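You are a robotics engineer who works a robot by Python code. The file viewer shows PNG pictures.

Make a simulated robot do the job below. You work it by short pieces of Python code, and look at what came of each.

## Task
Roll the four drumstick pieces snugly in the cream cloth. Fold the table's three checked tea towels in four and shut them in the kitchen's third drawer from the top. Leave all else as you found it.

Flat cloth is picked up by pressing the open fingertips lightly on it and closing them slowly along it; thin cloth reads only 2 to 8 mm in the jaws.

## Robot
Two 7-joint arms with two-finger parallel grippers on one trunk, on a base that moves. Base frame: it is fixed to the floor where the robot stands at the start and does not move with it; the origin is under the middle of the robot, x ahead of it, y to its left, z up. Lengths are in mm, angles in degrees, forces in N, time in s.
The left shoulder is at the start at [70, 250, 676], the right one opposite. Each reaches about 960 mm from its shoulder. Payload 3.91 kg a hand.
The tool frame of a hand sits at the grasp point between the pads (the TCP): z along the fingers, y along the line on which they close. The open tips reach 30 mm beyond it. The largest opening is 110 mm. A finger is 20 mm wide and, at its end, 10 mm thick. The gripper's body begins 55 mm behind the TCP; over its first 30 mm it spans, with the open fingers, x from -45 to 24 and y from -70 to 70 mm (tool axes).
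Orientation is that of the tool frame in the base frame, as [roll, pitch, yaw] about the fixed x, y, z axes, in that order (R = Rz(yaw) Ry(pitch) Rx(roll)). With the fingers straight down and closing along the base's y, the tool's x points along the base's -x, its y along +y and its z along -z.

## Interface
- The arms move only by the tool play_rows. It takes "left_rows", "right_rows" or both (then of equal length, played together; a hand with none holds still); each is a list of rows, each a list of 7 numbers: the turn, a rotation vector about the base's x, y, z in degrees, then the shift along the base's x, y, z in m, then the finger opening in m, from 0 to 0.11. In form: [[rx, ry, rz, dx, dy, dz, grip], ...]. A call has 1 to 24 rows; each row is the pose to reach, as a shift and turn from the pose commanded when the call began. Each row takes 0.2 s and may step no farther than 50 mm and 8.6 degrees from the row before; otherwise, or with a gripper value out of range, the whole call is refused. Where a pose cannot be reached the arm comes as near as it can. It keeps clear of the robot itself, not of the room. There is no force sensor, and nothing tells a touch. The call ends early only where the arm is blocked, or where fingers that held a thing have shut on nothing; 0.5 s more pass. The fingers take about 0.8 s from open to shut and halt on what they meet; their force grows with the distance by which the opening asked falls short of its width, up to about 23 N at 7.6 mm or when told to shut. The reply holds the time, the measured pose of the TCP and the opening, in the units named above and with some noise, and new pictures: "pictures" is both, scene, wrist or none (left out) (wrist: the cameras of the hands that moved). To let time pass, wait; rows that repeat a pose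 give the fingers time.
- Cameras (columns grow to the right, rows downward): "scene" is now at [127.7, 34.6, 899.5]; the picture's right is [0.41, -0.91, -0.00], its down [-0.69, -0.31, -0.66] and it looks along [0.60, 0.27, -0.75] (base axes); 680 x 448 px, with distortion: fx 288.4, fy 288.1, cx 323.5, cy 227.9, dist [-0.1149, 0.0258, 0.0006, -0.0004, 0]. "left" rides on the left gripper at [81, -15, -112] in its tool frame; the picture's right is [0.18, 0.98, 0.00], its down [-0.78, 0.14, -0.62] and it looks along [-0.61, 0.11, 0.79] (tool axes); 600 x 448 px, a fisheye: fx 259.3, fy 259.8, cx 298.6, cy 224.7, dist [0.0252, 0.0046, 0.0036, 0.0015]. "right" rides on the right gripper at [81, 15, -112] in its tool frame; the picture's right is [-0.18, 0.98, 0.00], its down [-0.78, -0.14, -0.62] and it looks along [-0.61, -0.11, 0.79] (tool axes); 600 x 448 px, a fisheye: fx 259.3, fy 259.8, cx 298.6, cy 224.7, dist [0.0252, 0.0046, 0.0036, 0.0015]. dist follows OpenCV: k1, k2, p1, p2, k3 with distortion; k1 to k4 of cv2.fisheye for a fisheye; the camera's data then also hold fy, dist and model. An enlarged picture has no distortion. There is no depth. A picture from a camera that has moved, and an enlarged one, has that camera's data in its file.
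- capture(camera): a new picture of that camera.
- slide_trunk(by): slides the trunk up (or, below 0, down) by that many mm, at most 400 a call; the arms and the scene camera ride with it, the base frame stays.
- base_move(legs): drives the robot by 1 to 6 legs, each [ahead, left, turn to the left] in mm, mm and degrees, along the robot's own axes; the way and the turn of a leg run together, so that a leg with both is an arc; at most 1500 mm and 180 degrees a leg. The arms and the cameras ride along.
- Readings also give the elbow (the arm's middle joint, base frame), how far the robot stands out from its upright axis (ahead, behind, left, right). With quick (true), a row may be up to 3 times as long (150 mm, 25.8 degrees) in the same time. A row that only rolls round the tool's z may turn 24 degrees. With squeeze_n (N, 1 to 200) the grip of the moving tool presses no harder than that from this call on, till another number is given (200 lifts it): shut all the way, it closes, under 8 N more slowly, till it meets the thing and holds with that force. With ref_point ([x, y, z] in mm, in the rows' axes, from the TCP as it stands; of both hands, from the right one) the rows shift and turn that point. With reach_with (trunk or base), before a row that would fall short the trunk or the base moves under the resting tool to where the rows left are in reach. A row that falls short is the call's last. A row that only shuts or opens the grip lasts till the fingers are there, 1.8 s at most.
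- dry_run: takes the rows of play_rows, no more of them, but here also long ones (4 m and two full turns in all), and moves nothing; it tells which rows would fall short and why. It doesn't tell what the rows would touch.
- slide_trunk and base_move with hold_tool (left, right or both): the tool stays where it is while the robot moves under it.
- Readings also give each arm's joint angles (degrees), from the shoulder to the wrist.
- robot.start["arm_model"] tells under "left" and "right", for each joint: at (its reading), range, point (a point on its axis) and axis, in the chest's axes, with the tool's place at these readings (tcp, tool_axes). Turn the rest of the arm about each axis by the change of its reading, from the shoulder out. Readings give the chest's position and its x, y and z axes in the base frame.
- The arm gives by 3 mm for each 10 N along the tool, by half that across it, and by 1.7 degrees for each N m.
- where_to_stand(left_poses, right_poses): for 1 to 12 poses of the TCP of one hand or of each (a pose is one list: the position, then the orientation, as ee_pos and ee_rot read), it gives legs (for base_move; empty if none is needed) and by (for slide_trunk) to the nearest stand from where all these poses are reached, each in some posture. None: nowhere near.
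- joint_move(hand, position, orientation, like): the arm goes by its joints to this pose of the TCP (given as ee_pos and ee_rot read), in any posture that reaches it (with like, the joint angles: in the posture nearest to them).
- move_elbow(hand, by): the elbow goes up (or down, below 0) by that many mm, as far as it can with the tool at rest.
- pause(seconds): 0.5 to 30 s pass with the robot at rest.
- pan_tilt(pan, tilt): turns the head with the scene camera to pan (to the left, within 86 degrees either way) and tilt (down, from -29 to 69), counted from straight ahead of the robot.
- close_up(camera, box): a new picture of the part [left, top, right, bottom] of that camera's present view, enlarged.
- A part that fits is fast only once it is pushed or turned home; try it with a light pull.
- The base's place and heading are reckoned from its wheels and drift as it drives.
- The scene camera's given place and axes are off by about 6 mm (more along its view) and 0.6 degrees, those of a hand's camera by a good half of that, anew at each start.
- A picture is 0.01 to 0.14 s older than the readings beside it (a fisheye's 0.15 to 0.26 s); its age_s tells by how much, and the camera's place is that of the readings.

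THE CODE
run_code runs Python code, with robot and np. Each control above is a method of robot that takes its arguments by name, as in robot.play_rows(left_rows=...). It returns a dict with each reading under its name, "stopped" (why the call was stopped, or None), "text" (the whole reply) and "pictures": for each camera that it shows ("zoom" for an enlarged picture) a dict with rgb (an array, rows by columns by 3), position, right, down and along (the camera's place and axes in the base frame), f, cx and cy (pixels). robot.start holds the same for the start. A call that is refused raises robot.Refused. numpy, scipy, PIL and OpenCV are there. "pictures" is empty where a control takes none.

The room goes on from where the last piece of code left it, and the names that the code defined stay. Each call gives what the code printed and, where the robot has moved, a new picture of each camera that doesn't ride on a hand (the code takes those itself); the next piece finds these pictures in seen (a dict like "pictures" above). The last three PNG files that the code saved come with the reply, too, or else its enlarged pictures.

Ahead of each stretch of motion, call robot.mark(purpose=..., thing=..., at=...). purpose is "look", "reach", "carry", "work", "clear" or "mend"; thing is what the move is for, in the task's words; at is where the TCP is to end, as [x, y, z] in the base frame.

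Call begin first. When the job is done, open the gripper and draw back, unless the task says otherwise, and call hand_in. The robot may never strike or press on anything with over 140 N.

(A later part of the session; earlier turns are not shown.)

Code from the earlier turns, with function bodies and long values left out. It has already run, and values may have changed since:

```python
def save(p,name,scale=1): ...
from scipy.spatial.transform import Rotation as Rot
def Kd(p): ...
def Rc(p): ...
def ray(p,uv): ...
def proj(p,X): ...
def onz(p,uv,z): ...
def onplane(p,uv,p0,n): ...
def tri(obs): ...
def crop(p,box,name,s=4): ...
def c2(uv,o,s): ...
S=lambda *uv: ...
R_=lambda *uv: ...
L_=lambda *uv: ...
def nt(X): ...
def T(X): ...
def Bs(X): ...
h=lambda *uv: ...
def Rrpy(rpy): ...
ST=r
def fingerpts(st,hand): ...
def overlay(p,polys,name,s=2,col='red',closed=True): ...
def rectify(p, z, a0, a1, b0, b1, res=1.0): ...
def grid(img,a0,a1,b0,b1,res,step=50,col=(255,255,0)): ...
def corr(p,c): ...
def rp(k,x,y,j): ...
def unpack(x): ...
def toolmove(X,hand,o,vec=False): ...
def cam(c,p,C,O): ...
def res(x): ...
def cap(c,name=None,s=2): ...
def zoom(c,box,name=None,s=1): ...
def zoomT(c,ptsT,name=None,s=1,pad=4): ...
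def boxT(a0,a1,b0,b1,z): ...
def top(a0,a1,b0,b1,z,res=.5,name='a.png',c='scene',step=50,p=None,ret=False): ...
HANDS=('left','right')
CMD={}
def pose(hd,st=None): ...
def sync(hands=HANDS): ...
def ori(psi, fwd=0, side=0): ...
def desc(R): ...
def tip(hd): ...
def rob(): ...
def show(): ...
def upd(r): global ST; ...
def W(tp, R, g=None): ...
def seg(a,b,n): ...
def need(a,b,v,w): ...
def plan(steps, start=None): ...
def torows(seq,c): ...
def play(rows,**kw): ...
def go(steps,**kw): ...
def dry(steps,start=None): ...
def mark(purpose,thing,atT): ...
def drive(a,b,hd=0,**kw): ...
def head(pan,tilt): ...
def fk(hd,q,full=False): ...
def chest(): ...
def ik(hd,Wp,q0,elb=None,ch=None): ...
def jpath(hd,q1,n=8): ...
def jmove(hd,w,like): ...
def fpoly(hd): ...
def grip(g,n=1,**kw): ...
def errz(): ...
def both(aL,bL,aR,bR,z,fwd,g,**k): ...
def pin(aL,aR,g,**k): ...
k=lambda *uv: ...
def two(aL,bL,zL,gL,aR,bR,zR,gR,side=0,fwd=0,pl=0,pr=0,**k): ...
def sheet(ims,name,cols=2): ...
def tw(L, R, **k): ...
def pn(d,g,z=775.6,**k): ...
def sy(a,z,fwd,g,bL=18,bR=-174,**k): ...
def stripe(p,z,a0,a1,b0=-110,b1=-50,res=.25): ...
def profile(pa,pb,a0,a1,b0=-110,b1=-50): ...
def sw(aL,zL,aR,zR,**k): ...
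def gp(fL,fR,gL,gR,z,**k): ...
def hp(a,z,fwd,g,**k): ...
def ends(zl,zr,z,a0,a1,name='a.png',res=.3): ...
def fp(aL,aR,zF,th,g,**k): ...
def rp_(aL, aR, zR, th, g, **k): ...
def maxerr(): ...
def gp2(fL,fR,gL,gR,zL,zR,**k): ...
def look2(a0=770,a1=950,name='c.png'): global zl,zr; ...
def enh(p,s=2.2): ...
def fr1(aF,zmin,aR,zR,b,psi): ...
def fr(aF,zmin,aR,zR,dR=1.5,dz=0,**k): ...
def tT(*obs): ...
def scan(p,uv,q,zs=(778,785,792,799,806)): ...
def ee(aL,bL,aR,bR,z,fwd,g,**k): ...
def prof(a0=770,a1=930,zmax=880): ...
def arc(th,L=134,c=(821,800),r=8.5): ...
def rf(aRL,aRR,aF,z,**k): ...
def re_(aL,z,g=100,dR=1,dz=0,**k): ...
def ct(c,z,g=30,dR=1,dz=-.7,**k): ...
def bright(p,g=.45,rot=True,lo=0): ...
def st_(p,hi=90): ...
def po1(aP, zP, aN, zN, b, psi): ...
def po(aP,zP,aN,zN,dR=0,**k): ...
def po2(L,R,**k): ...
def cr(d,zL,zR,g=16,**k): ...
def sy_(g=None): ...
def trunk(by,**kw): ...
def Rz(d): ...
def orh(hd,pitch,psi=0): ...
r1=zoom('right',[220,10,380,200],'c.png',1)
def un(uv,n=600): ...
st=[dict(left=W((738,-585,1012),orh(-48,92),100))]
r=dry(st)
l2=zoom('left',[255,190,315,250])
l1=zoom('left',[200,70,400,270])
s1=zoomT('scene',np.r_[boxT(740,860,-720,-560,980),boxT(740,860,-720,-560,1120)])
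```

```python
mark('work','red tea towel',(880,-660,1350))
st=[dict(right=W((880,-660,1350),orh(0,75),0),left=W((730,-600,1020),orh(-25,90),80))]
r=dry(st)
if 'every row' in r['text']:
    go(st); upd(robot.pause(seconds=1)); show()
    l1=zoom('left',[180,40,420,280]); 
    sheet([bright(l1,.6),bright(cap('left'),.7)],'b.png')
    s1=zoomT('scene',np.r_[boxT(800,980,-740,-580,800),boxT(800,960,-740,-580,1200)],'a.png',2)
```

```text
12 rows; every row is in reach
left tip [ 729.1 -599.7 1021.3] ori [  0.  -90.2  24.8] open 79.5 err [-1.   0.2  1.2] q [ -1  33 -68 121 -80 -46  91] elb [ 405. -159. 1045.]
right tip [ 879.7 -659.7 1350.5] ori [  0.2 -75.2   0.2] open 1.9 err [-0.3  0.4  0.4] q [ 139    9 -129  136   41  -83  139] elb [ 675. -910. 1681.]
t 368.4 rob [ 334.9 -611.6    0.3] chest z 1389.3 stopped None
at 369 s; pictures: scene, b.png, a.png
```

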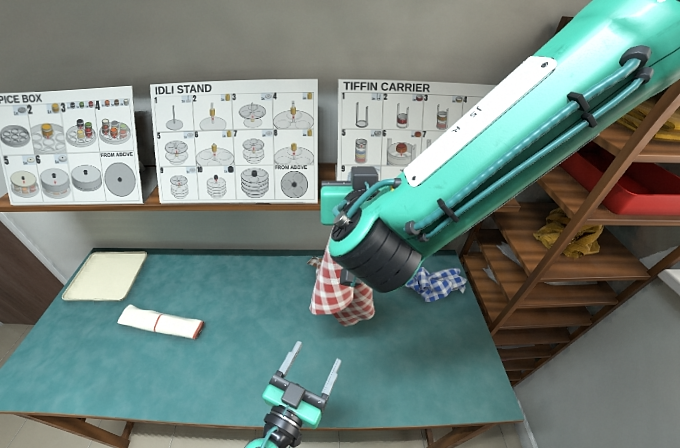

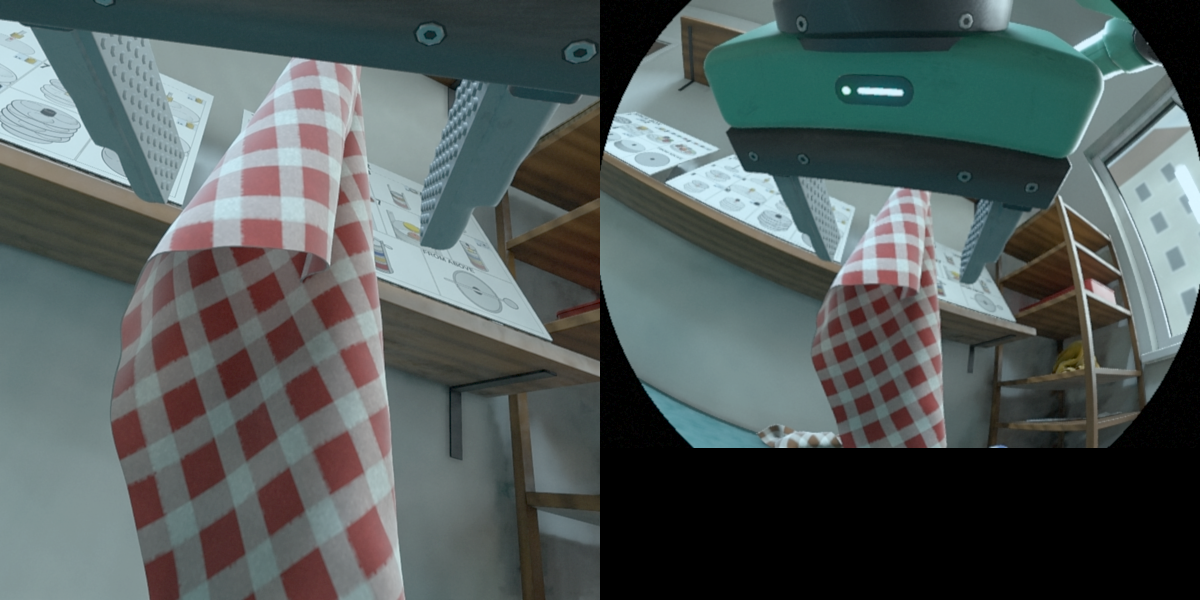

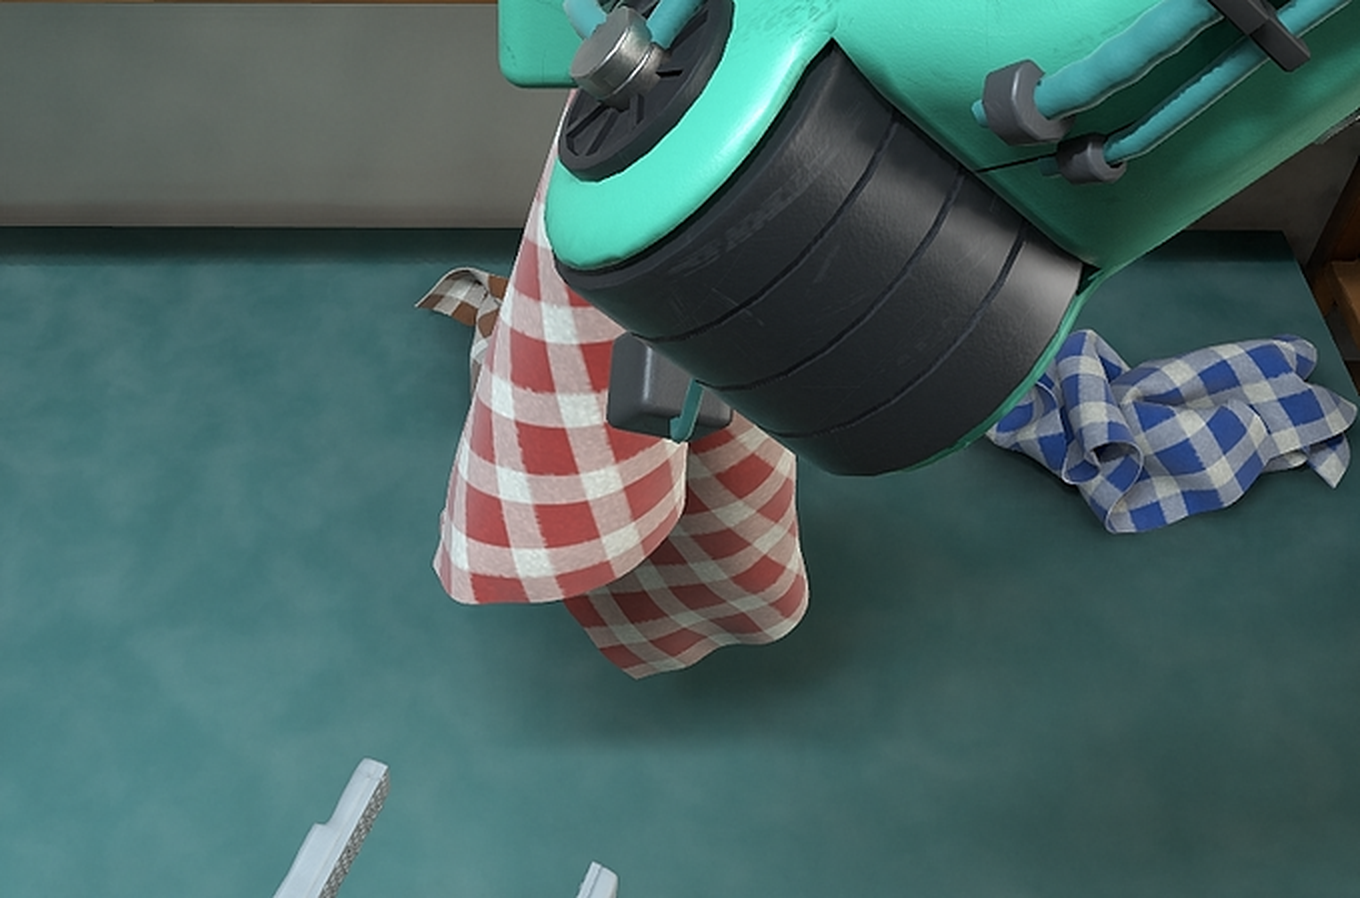

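```python
l1=zoom('left',[250,140,350,240]); s1=zoomT('scene',np.r_[boxT(820,920,-700,-580,1040),boxT(820,920,-700,-580,1100)])
r1=zoom('right',[200,0,400,200])
sheet([bright(l1,.55),s1,r1],'a.png')
```

```text
at 373 s; pictures: a.png
```

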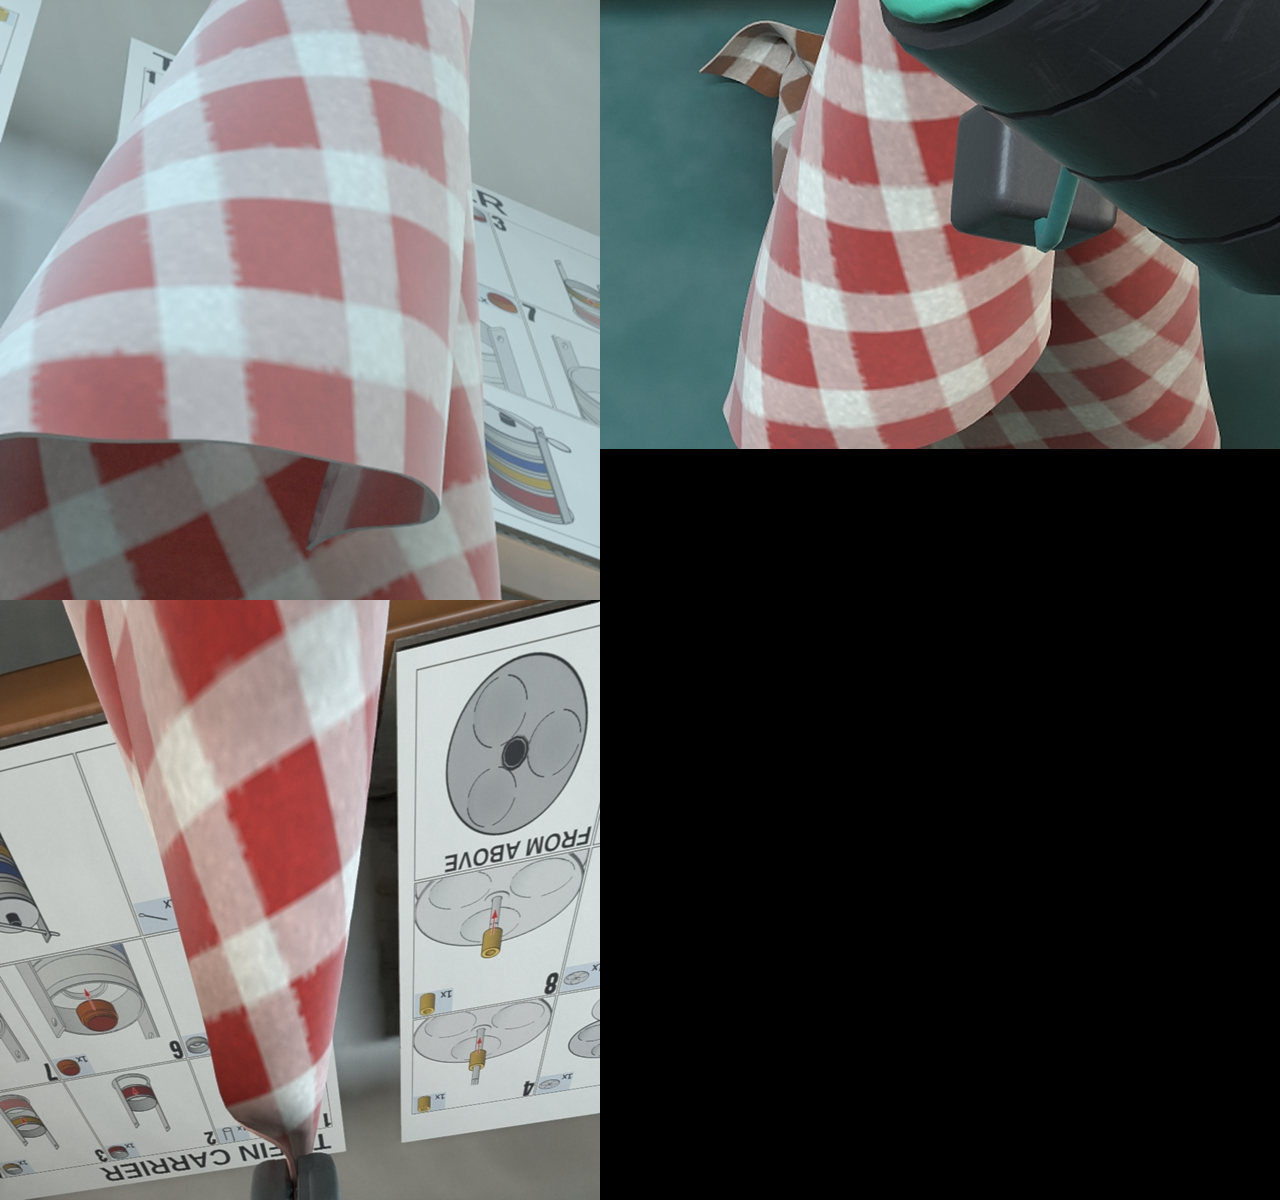

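```python
for a_ in ([378,358],[205,325],[443,412]):
    for b_ in ([365,385],[245,428],[430,325]):
        print(a_,b_,tT((l1,un(a_)),(s1,b_)))
for z in (1060,1070,1080): print(z,T(onz(l1,[un(u) for u in ([355,460],[408,472],[440,500],[420,520],[330,535],[308,548])],z)).round().tolist())
```

```text
[378, 358] [365, 385] (array([ 814.2, -647.1, 1066.8]), [0.3, 0.3])
[378, 358] [245, 428] (array([ 799.7, -625.9, 1058.4]), [14.0, 14.0])
[378, 358] [430, 325] (array([ 830.3, -660.4, 1076.5]), [6.5, 6.5])
[205, 325] [365, 385] (array([ 819.7, -632.3, 1064.4]), [15.8, 15.8])
[205, 325] [245, 428] (array([ 806.5, -612.6, 1056.3]), [0.1, 0.1])
[205, 325] [430, 325] (array([ 835.5, -644.2, 1074.1]), [23.2, 23.2])
[443, 412] [365, 385] (array([ 814.5, -653.7, 1061.3]), [6.6, 6.6])
[443, 412] [245, 428] (array([ 799.2, -631.5, 1053.2]), [20.4, 20.4])
[443, 412] [430, 325] (array([ 831.2, -667.9, 1070.7]), [0.9, 0.9])
1060 [[841.0, -657.0, 1060.0], [838.0, -667.0, 1060.0], [845.0, -677.0, 1060.0], [857.0, -679.0, 1060.0], [879.0, -669.0, 1060.0], [889.0, -669.0, 1060.0]]
1070 [[862.0, -665.0, 1070.0], [859.0, -676.0, 1070.0], [866.0, -687.0, 1070.0], [878.0, -689.0, 1070.0], [902.0, -679.0, 1070.0], [914.0, -678.0, 1070.0]]
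1080 [[883.0, -674.0, 1080.0], [879.0, -685.0, 1080.0], [887.0, -697.0, 1080.0], [900.0, -700.0, 1080.0], [926.0, -688.0, 1080.0], [939.0, -688.0, 1080.0]]
at 373 s; pictures: none, as the robot has not moved
```

```python
mark('reach','red tea towel',(846,-669,1068))
Rg=orh(-20,130); tp=np.array([848,-670,1069.])
st=[dict(left=W(tp-65*Rg[:,2],Rg,34)),dict(left=W(tp,Rg,32),v=15)]
r=dry(st)
print([np.round(x) for x in ik('left',W(tp,Rg),ST['left_joint angles'])])
if 'every row' in r['text']:
    go(st); show()
    l1=zoom('left',[220,110,380,270]); s1=zoomT('scene',np.r_[boxT(800,900,-710,-600,1030),boxT(800,900,-710,-600,1100)])
    sheet([bright(l1,.55),s1],'a.png')
```

```text
11 rows; every row is in reach
[array([  24.,   15.,  -79.,   84., -114.,  -71.,  127.]), np.float64(0.0), array([ 564., -280., 1032.])]
left tip [ 847.5 -670.5 1069.5] ori [  13.  -131.6   14.9] open 32.5 err [-0.6 -0.6  0.6] q [  19   14  -72   85 -120  -67  129] elb [ 534. -288. 1019.]
right tip [ 879.4 -660.5 1350.5] ori [  0.2 -75.2   0.2] open 1.9 err [-0.7 -0.4  0.4] q [ 139    9 -129  136   42  -84  139] elb [ 674. -910. 1681.]
t 375.8 rob [ 334.9 -611.6    0.3] chest z 1389.0 stopped None
at 376 s; pictures: scene, a.png
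```

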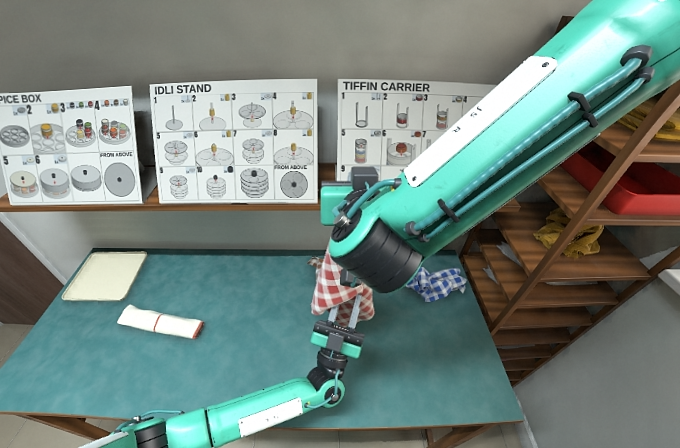

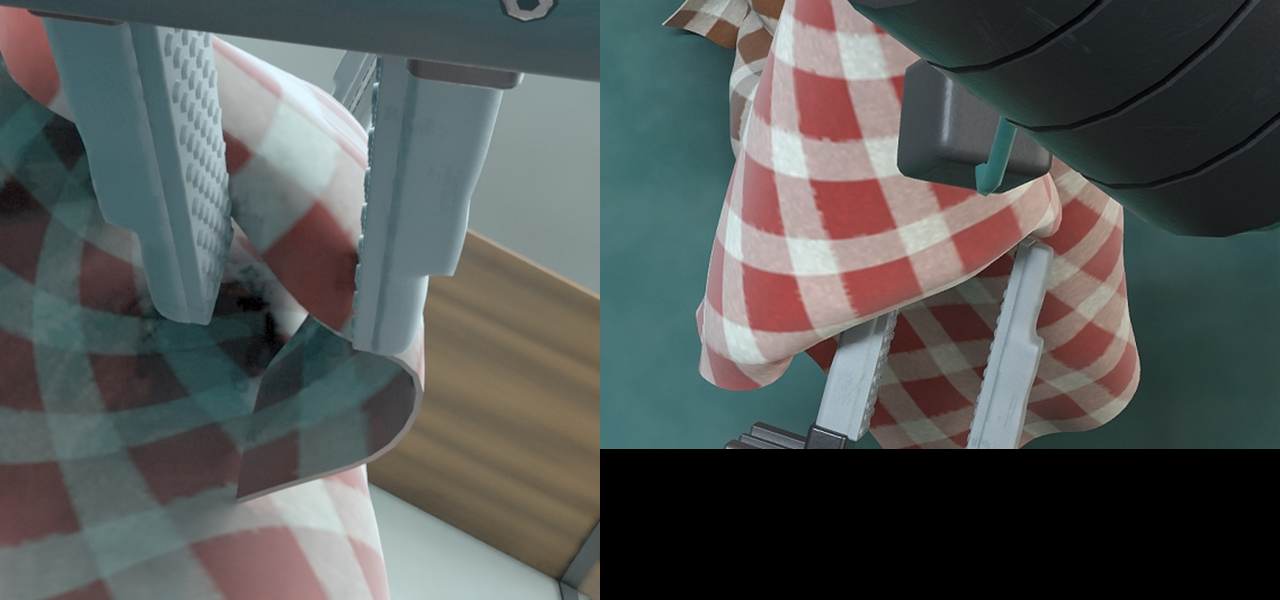

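```python
y=Rg[:,1]; print(y.round(2))
tp2=tp+np.array([4,-15,-2])
go([dict(left=W(tp-14*Rg[:,2]+np.array([0,-6,0]),Rg,36),n=2),dict(left=W(tp2-12*Rg[:,2],Rg,36),n=2),dict(left=W(tp2,Rg,36),n=3)]); show()
l1=zoom('left',[220,110,380,270]); s1=zoomT('scene',np.r_[boxT(800,900,-720,-610,1030),boxT(800,900,-720,-610,1100)])
sheet([bright(l1,.55),s1],'a.png')
```

```text
[0.3 0.9 0. ]
left tip [ 851.5 -685.3 1067.7] ori [  13.  -131.6   15. ] open 35.5 err [-0.6 -0.4  0.8] q [  19   11  -72   83 -120  -67  129] elb [ 539. -302. 1018.]
right tip [ 879.6 -660.7 1350.4] ori [  0.2 -75.2   0.2] open 1.9 err [-0.4 -0.6  0.3] q [ 139    9 -129  136   42  -84  139] elb [ 674. -910. 1681.]
t 379.2 rob [ 334.9 -611.6    0.3] chest z 1389.0 stopped None
at 380 s; pictures: scene, a.png
```

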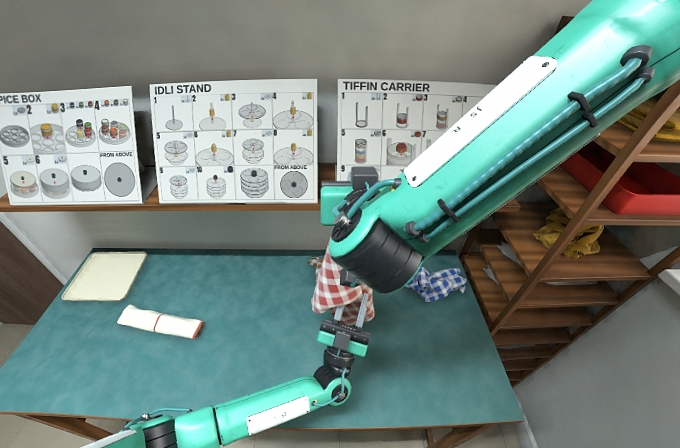

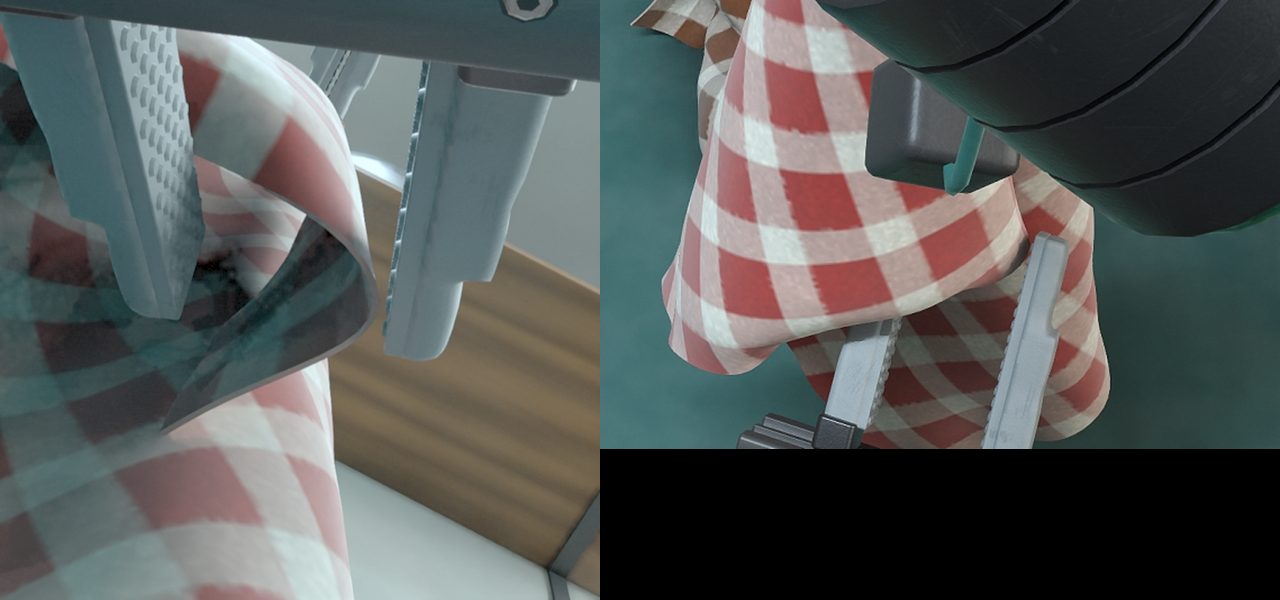

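```python
hv=np.array([np.cos(np.radians(-20)),np.sin(np.radians(-20)),0])
tp3=tp2-y*8+hv*6+np.array([0,0,5]); tp4=tp3-y*4+hv*20+np.array([0,0,3])
go([dict(left=W(tp3,Rg,20),n=3),dict(left=W(tp4,Rg,13),n=4)]); show()
l1=zoom('left',[220,110,380,270]); s1=zoomT('scene',np.r_[boxT(820,920,-730,-620,1030),boxT(820,920,-730,-620,1100)])
sheet([bright(l1,.55),s1],'a.png')
```

```text
left tip [ 871.7 -704.8 1075.2] ori [  13.  -131.6   15. ] open 13.5 err [-0.7  0.2  0.3] q [  22    8  -72   80 -120  -66  129] elb [ 554. -323. 1021.]
right tip [ 879.6 -660.8 1350.4] ori [  0.2 -75.2   0.2] open 1.9 err [-0.4 -0.7  0.3] q [ 139    9 -129  136   42  -84  139] elb [ 674. -910. 1681.]
t 382.5 rob [ 334.9 -611.6    0.3] chest z 1389.0 stopped None
at 383 s; pictures: scene, a.png
```

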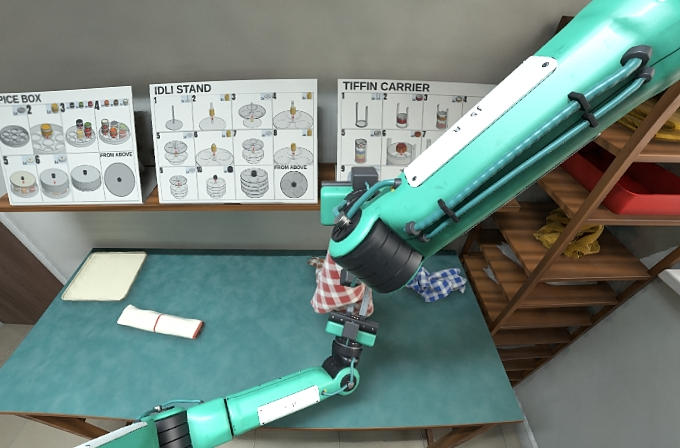

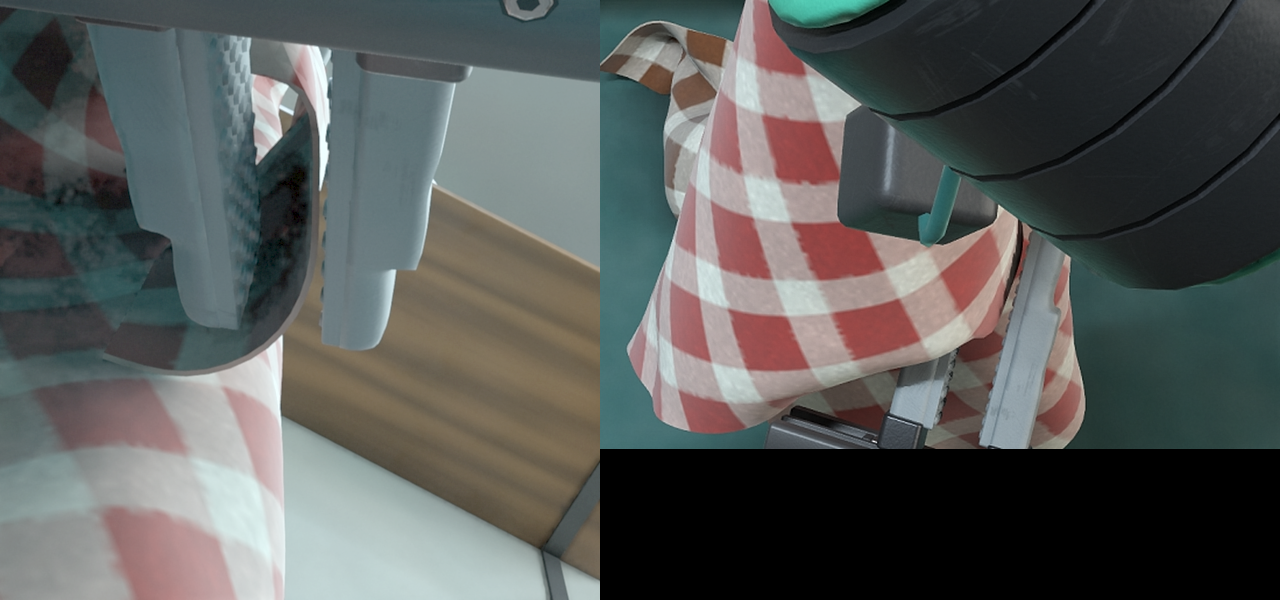

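```python
trunk(50)
Rg2=orh(-20,150); tp5=tp4+np.array([0,0,50])+hv*12-y*5+np.array([0,0,2])
st=[dict(left=W(tp5,Rg2,12),n=5)]
r=dry(st)
if 'every row' in r['text']:
    go(st); show()
    l1=zoom('left',[220,110,380,270]); s1=zoomT('scene',np.r_[boxT(820,940,-740,-620,1060),boxT(820,940,-740,-620,1150)])
    sheet([bright(l1,.55),s1],'a.png')
```

```text
5 rows; every row is in reach
left tip [ 881.7 -713.7 1127.3] ori [  17.5 -151.5    9.9] open 10.4 err [-0.1  0.3  0.3] q [  29   -1  -75   56 -131  -88  143] elb [ 601. -387. 1091.]
right tip [ 879.3 -660.9 1400.6] ori [  0.2 -75.2   0.2] open 1.9 err [-1.   0.   0.9] q [ 139   10 -128  136   42  -84  138] elb [ 675. -913. 1729.]
t 386.0 rob [ 334.9 -611.6    0.3] chest z 1438.3 stopped None
at 386 s; pictures: scene, a.png
```

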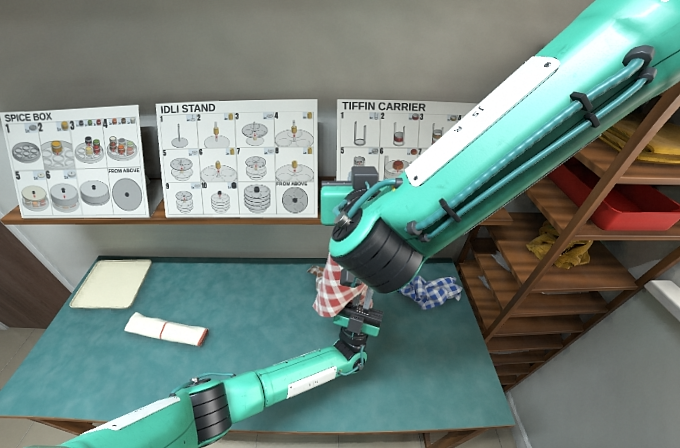

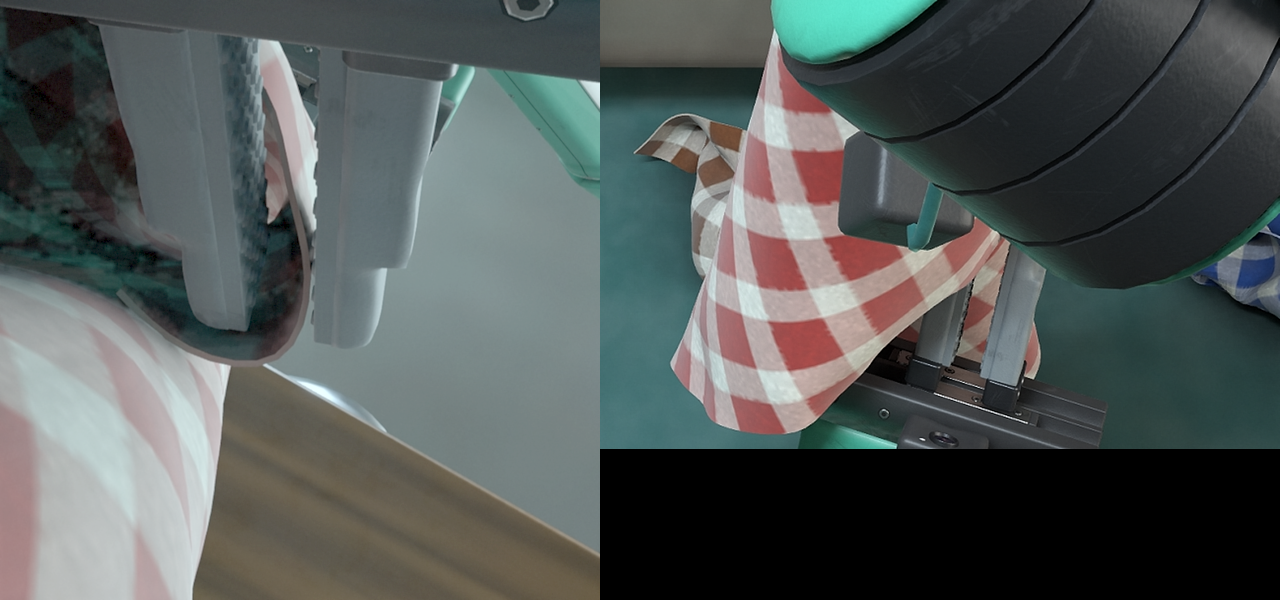

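```python
grip(dict(left=0)); show()
print(np.linalg.norm(tip('left')-tip('right')))
l1=zoom('left',[220,110,380,270]); sheet([bright(l1,.55)],'a.png')
```

```text
left tip [ 881.3 -714.  1127. ] ori [  17.4 -151.4    9.9] open 2.0 err [-0.7  0.  -0. ] q [  29   -1  -75   56 -131  -88  143] elb [ 600. -386. 1091.]
right tip [ 879.5 -661.2 1400.5] ori [  0.1 -75.2   0.2] open 1.9 err [-0.9 -0.2  0.8] q [ 139   10 -128  136   42  -84  138] elb [ 675. -913. 1729.]
t 388.7 rob [ 334.9 -611.6    0.3] chest z 1438.3 stopped None
278.64142322713167
at 389 s; pictures: scene, a.png
```

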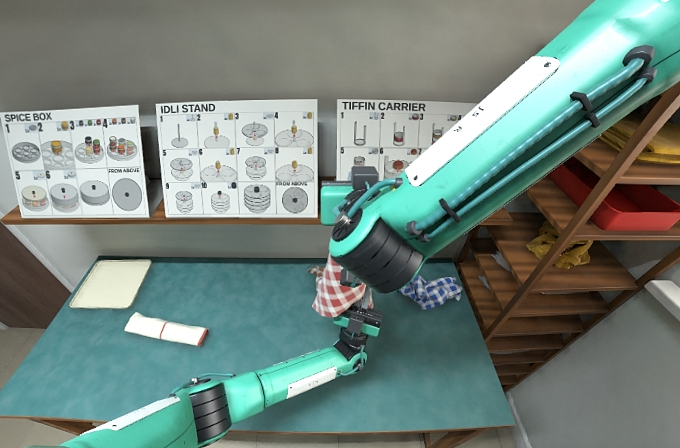

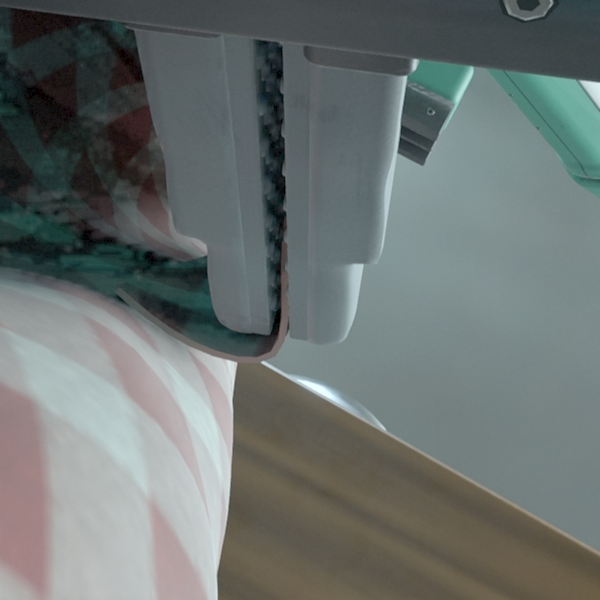

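```python
mark('work','red tea towel',(625,-800,1370))
def drv(a,b,hd=0,**kw):
    gs={h_:CMD[h_][2] for h_ in HANDS}; drive(a,b,hd,**kw)
    for h_ in HANDS: CMD[h_]=(*CMD[h_][:2],gs[h_])
drv(150,-612,0); show()
def dist(): return round(float(np.linalg.norm(tip('left')-tip('right'))),1)
R0_=tip('right'); R1_=np.array([880,-790,1370.])
st=[]
for s,th,pl,roll,pr in ((.3,25,140,10,62),(.55,50,125,50,48),(.8,72,112,115,32),(1,90,102,180,18)):
    Rp=R0_+(R1_-R0_)*s; d=258; t=np.radians(th)
    Lp=Rp+d*np.array([-np.sin(t),0,-np.cos(t)])+np.array([0,-50*(1-s)**2,0])
    st.append(dict(right=W(Rp,orh(0,pr),0),left=W(Lp,orh(-20*(1-s)-5*s,pl,roll),0),w=8))
    print(Lp.round(),Rp.round())
r=dry(st)
```

```text
left tip [ 698.9 -717.4 1126.7] ori [  17.7 -151.4   10.2] open 2.0 err [0. 0. 0.] q [  29   -1  -75   56 -131  -88  143] elb [ 420. -388. 1091.]
right tip [ 697.2 -664.5 1400.4] ori [  0.1 -75.2   0.5] open 1.9 err [0. 0. 0.] q [ 139   10 -128  136   42  -84  138] elb [ 492. -915. 1729.]
t 391.2 rob [ 148.1 -612.3    0.1] chest z 1438.3 stopped None
[ 643. -727. 1157.] [ 752. -702. 1391.]
[ 600. -744. 1218.] [ 798. -734. 1384.]
[ 598. -767. 1296.] [ 843. -765. 1376.]
[ 622. -790. 1370.] [ 880. -790. 1370.]
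26 rows; left hand would fall short: row 14, 15, 16, 17, 18, 19, 20, 21, 22, 23, 24 (row 14: joint 7 at its end (1 is at the shoulder); short by 7.0 mm and 5.0 degrees; another posture of the arm reaches the last pose; with reach_with the robot looks for a place from which the rows are in reach)
at 391 s; pictures: scene
```

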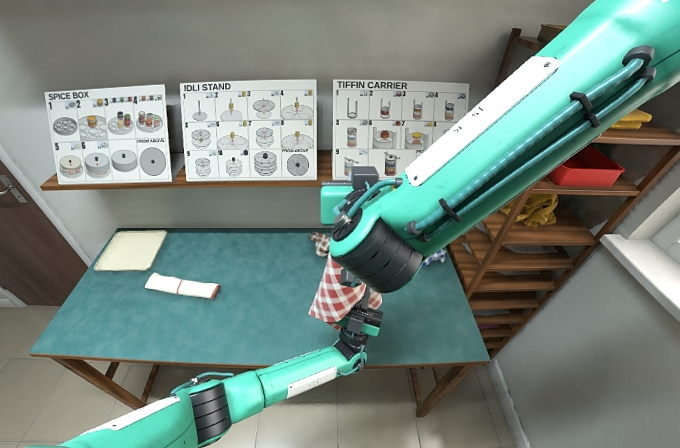

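```python
mark('work','red tea towel',(660,-490,1290))
R0_=tip('right'); R1_=np.array([660,-745,1290.])
st=[]
for s,th,oL,oR in ((.25,18,(-20,122,12),(0,60,-8)),(.5,42,(-30,88,50),(0,40,-25)),(.75,68,(-55,62,105),(0,20,-50)),(1,90,(-90,60,180),(0,0,-75))):
    Rp=R0_+(R1_-R0_)*s; d=252; t=np.radians(th)
    Lp=Rp+d*np.array([-.3*np.sin(2*t),np.sin(t),-np.cos(t)])/np.linalg.norm([.3*np.sin(2*t),1])+np.array([0,-50*(1-s)**2,0])
    st.append(dict(right=W(Rp,orh(*oR),0),left=W(Lp,orh(*oL),0),w=8.3))
    print(Lp.round(),Rp.round(),np.linalg.norm(Lp-Rp).round())
r=dry(st)
q=ST['left_joint angles']
for w in plan(st)['left'][::3]:
    q,e,el=ik('left',w,q); print(q.round(),round(e,1),el.round())
```

```text
[ 644. -636. 1137.] [ 688. -685. 1373.] 245.0
[ 607. -556. 1166.] [ 679. -705. 1345.] 244.0
[ 618. -499. 1225.] [ 669. -725. 1318.] 249.0
[ 660. -493. 1290.] [ 660. -745. 1290.] 252.0
27 rows; left hand would fall short: row 22, 23, 24 (row 22: joint 4 at its end (1 is at the shoulder); short by 9.0 mm and 299.0 degrees; another posture of the arm reaches the last pose; with reach_with the robot looks for a place from which the rows are in reach)
[  26.    6.  -75.   69. -127.  -80.  140.] 0.0 [ 401. -343. 1081.]
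[  18.   23.  -74.  100. -108.  -62.  131.] 0.0 [ 345. -229. 1082.]
[ 15.  32. -72. 117. -87. -54. 130.] 0.0 [ 322. -171. 1103.]
[ 17.  43. -72. 131. -61. -49. 132.] 0.0 [ 321. -109. 1147.]
[ 25.  52. -70. 140. -31. -47. 135.] 0.0 [ 342.  -63. 1205.]
[ 37.  60. -69. 143.   2. -42. 141.] 0.0 [ 360.  -26. 1274.]
[ 52.  68. -71. 140.  43. -30. 134.] 0.0 [ 359.   -1. 1341.]
[ 58.  66. -67. 133.  82. -37. 126.] 0.0 [ 380.   -6. 1352.]
[ 60.  63. -62. 123. 108. -48. 127.] 0.0 [ 403.  -18. 1347.]
at 392 s; pictures: scene
```

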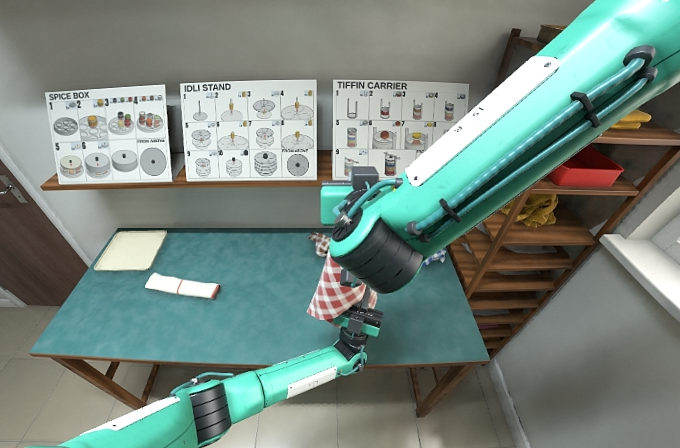

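```python
def mk(R1_,seq,d=252):
    st=[]
    for s,th,oL,oR in seq:
        Rp=R0_+(R1_-R0_)*s; t=np.radians(th)
        Lp=Rp+d*np.array([0,np.sin(t),-np.cos(t)])+np.array([0,-50*(1-s)**2,0])
        st.append(dict(right=W(Rp,orh(*oR),0),left=W(Lp,orh(*oL),0),w=8.3))
    return st
st=mk(np.array([735,-790,1290.]),((.25,16,(-15,118,10),(0,60,-8)),(.5,38,(-15,78,35),(0,40,-25)),(.75,66,(-45,48,100),(0,20,-50)),(1,90,(-90,52,180),(0,0,-70))))
r=dry(st)
q=ST['left_joint angles']
for w in plan(st)['left'][::3]:
    q,e,el=ik('left',w,q); print(q.round(),round(e,1),el.round())
```

```text
26 rows; left hand would fall short: row 23, 24 (row 23: joint 3, 5 at its end (1 is at the shoulder); short by 2.0 mm and 11.0 degrees; another posture of the arm reaches the last pose; with reach_with the robot looks for a place from which the rows are in reach)
[  26.    4.  -74.   67. -126.  -80.  140.] 0.0 [ 406. -354. 1082.]
[  20.   16.  -69.   93. -102.  -59.  125.] 0.0 [ 363. -272. 1075.]
[ 19.  22. -66. 110. -69. -55. 110.] 0.0 [ 353. -232. 1084.]
[ 24.  28. -63. 122. -32. -62. 101.] 0.0 [ 381. -190. 1115.]
[ 29.  30. -54. 128.  -2. -69. 103.] 0.0 [ 405. -176. 1136.]
[ 33.  32. -43. 127.  28. -74. 108.] 0.0 [ 423. -163. 1156.]
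[ 36.  31. -33. 122.  52. -81. 114.] 0.0 [ 442. -168. 1167.]
[ 41.  27. -27. 114.  68. -89. 126.] 0.0 [ 472. -189. 1178.]
[ 43.  24. -23. 106.  81. -94. 138.] 0.0 [ 491. -209. 1184.]
at 395 s; pictures: scene
```

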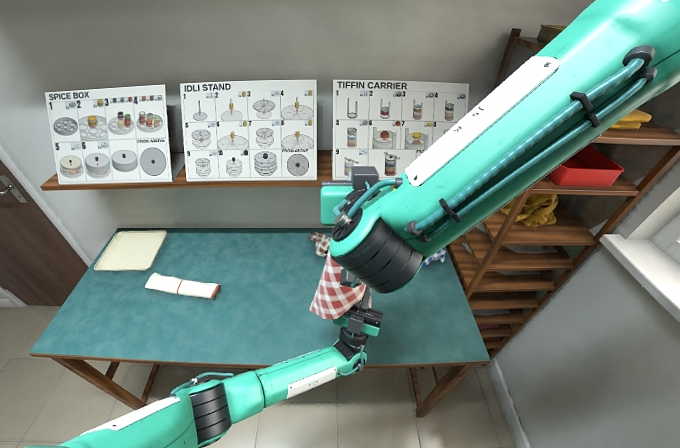

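```python
st=mk(np.array([720,-780,1290.]),((.25,16,(-15,118,10),(0,60,-8)),(.5,38,(-15,78,35),(0,40,-25)),(.75,66,(-40,48,90),(0,20,-50)),(1,90,(-68,42,150),(0,0,-70))))
r=dry(st)
if 'every row' in r['text']:
    go(st); show(); print(dist())
    s1=zoomT('scene',np.r_[boxT(700,740,-840,-470,830),boxT(700,740,-840,-470,1330)],'a.png',2)
    sheet([cap('left'),cap('right')],'b.png')
```

```text
23 rows; every row is in reach
left tip [ 720.  -527.8 1290.7] ori [ 88.3 -18.4  38.3] open 2.0 err [0.1 0.2 0.7] q [  42   21  -20  117   66 -102  137] elb [ 489. -230. 1171.]
right tip [ 719.9 -778.8 1290.4] ori [290.   -0.2   0. ] open 1.9 err [-0.2  1.2  0.4] q [ 124   33 -124  104  115  -71  128] elb [  511. -1069.  1623.]
t 401.8 rob [ 148.3 -612.2    0.1] chest z 1437.9 stopped None
251.1
at 403 s; pictures: scene, a.png, b.png
```

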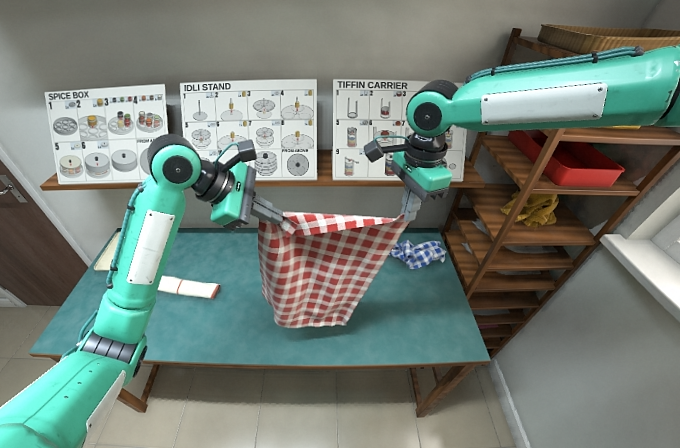

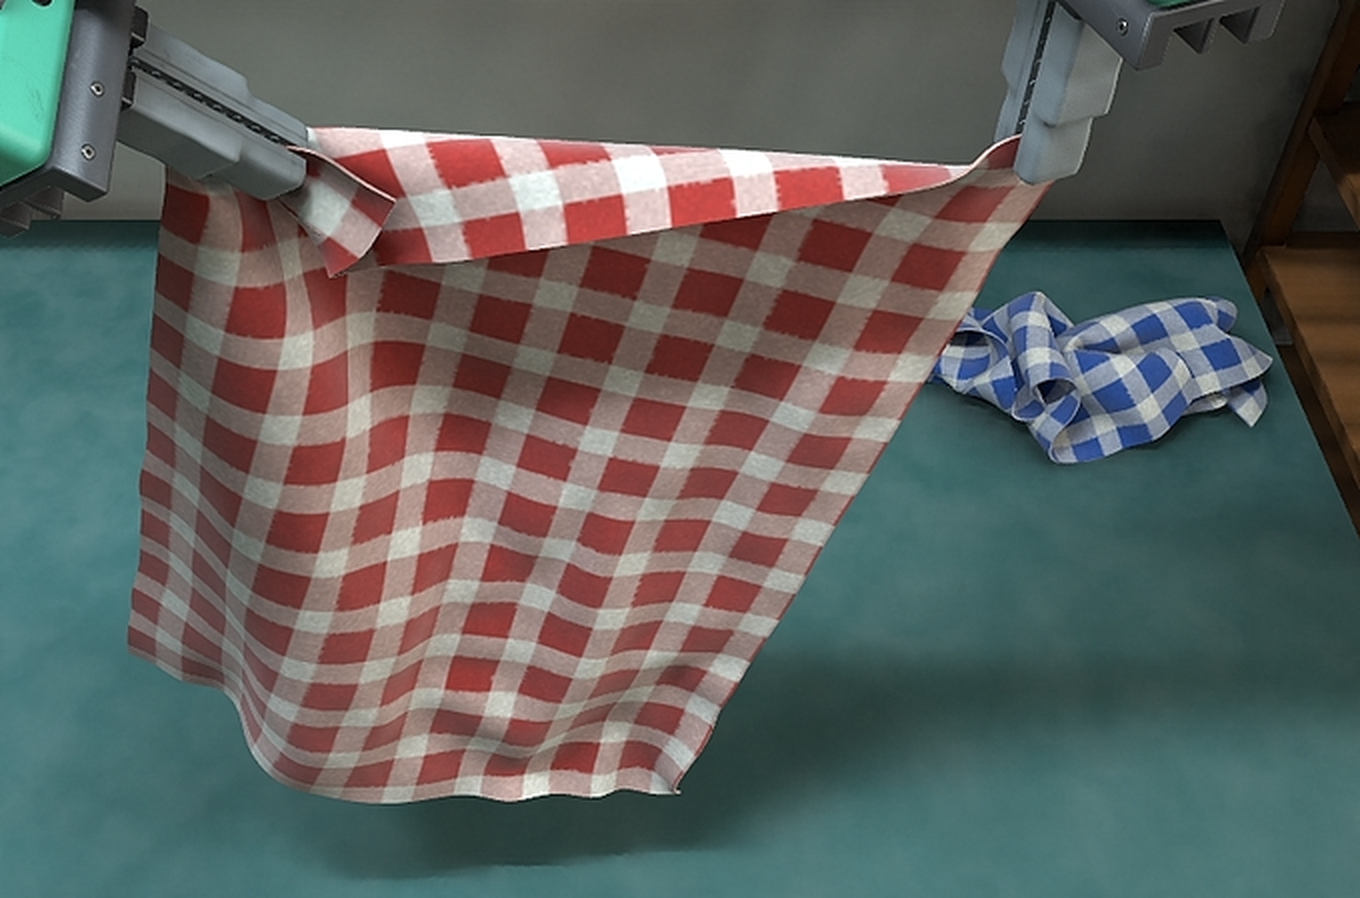

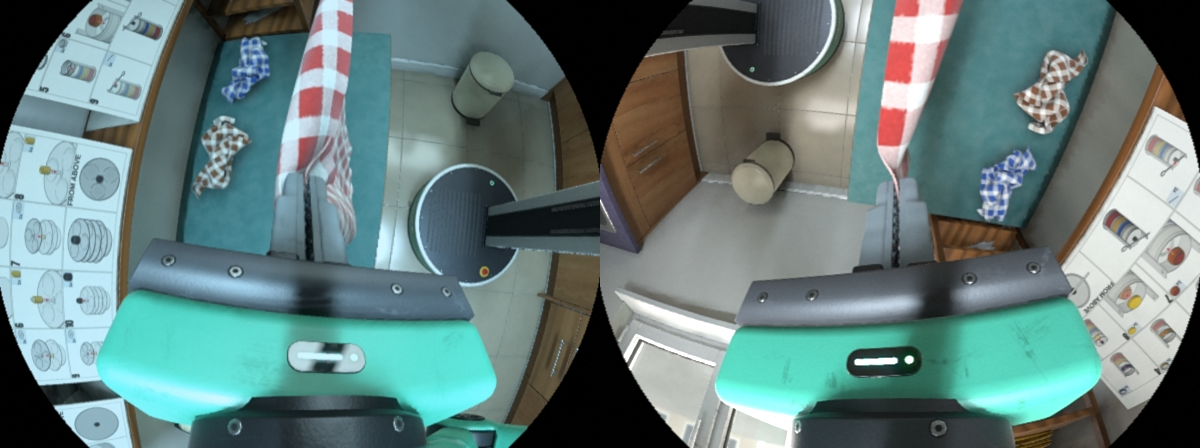

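```python
def p1(a,z,dl=(0,-30),bL=-505,bR=-773,pl=42,fw=0,**k):
    return dict(left=W((a+dl[0],bL,z+dl[1]),Rot.from_rotvec([0,np.radians(fw),0]).as_matrix()@orh(-72,pl,158),0),right=W((a,bR,z),Rot.from_rotvec([0,np.radians(fw),0]).as_matrix()@orh(0,0,-75),0),**k)
mark('carry','red tea towel',(900,-640,950))
st=[p1(595,1290,v=30)]
r=dry(st); go(st); print(dist(),[(pose(h_)[0]-CMD[h_][0]).round(1) for h_ in HANDS])
trunk(-170)
st=[p1(700,1092,(-8,-29),fw=5,v=35),p1(820,1040,(-17,-25),fw=10,v=35),p1(905,965,(-23,-19),fw=15,v=35)]
r=dry(st)
if 'every row' in r['text']:
    go(st); show(); print(dist())
    top(560,960,-860,-420,776,.6,'a.png')
```

```text
5 rows; every row is in reach
268.7 [array([-0.9,  1. ,  0.6]), array([-0.8,  1.9,  0.6])]
12 rows; every row is in reach
left tip [ 881.6 -504.5  945.8] ori [91.8 -0.9 39.6] open 2.0 err [-0.6  0.5 -0.2] q [ 49  16 -27  66  68 -91 115] elb [ 528. -266. 1029.]
right tip [ 905.6 -772.1  964.6] ori [284.7  14.7  -0.1] open 1.9 err [ 0.5  0.9 -0.4] q [  92    7 -122   36  123  -88   98] elb [ 619. -899. 1273.]
t 410.4 rob [ 148.3 -612.2    0.1] chest z 1268.2 stopped None
269.3
at 411 s; pictures: scene, a.png
```

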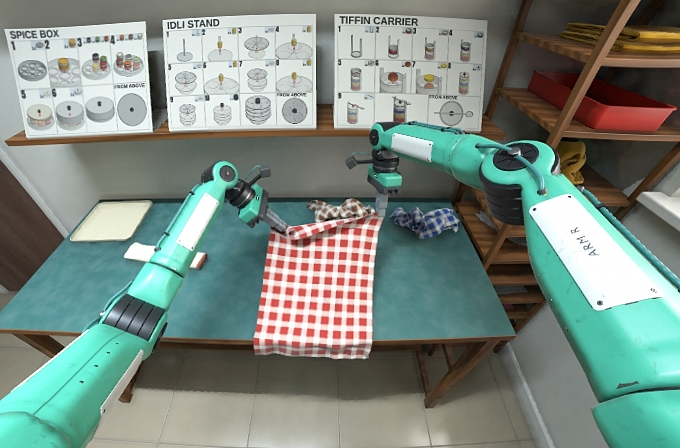

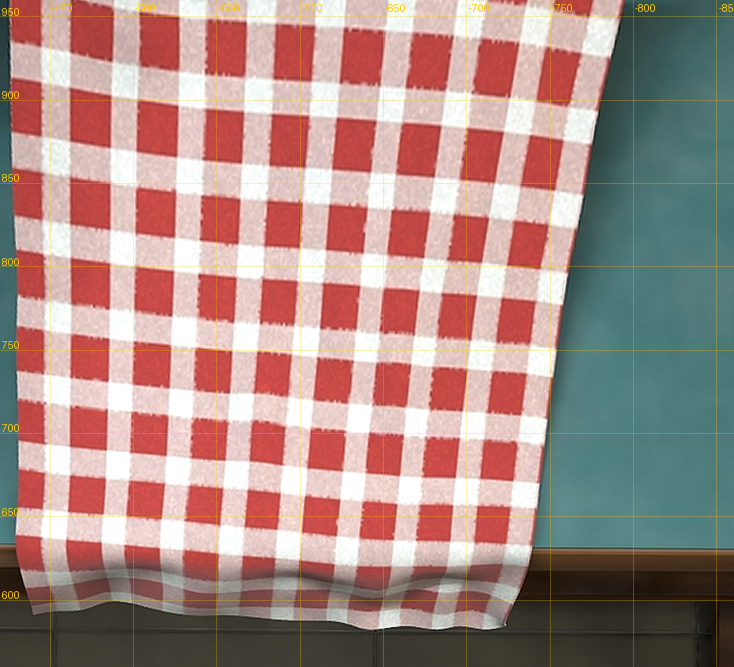

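```python
st=[p1(945,920,(-26,-14),fw=0,v=30),p1(978,845,(-29,-6),fw=-16,pl=38,v=30)]
r=dry(st)
if 'every row' in r['text']:
    go(st); show(); print(dist())
    top(560,1060,-860,-380,776,.6,'a.png')
    s1=zoomT('scene',boxT(580,680,-780,-400,770),'b.png',2)
```

```text
5 rows; every row is in reach
left tip [ 948.8 -504.8  838.4] ori [ 90.4 -29.8  35.9] open 2.0 err [-0.2  0.3 -0.7] q [ 42  13 -28  59  59 -60  89] elb [ 497. -283.  989.]
right tip [ 978.6 -772.2  844.6] ori [284.8 -15.8  -0.1] open 1.9 err [ 0.7  0.7 -0.3] q [  84   11 -123   44  102  -50  110] elb [ 615. -921. 1220.]
t 413.3 rob [ 148.3 -612.2    0.1] chest z 1268.4 stopped None
269.2
at 414 s; pictures: scene, a.png, b.png
```

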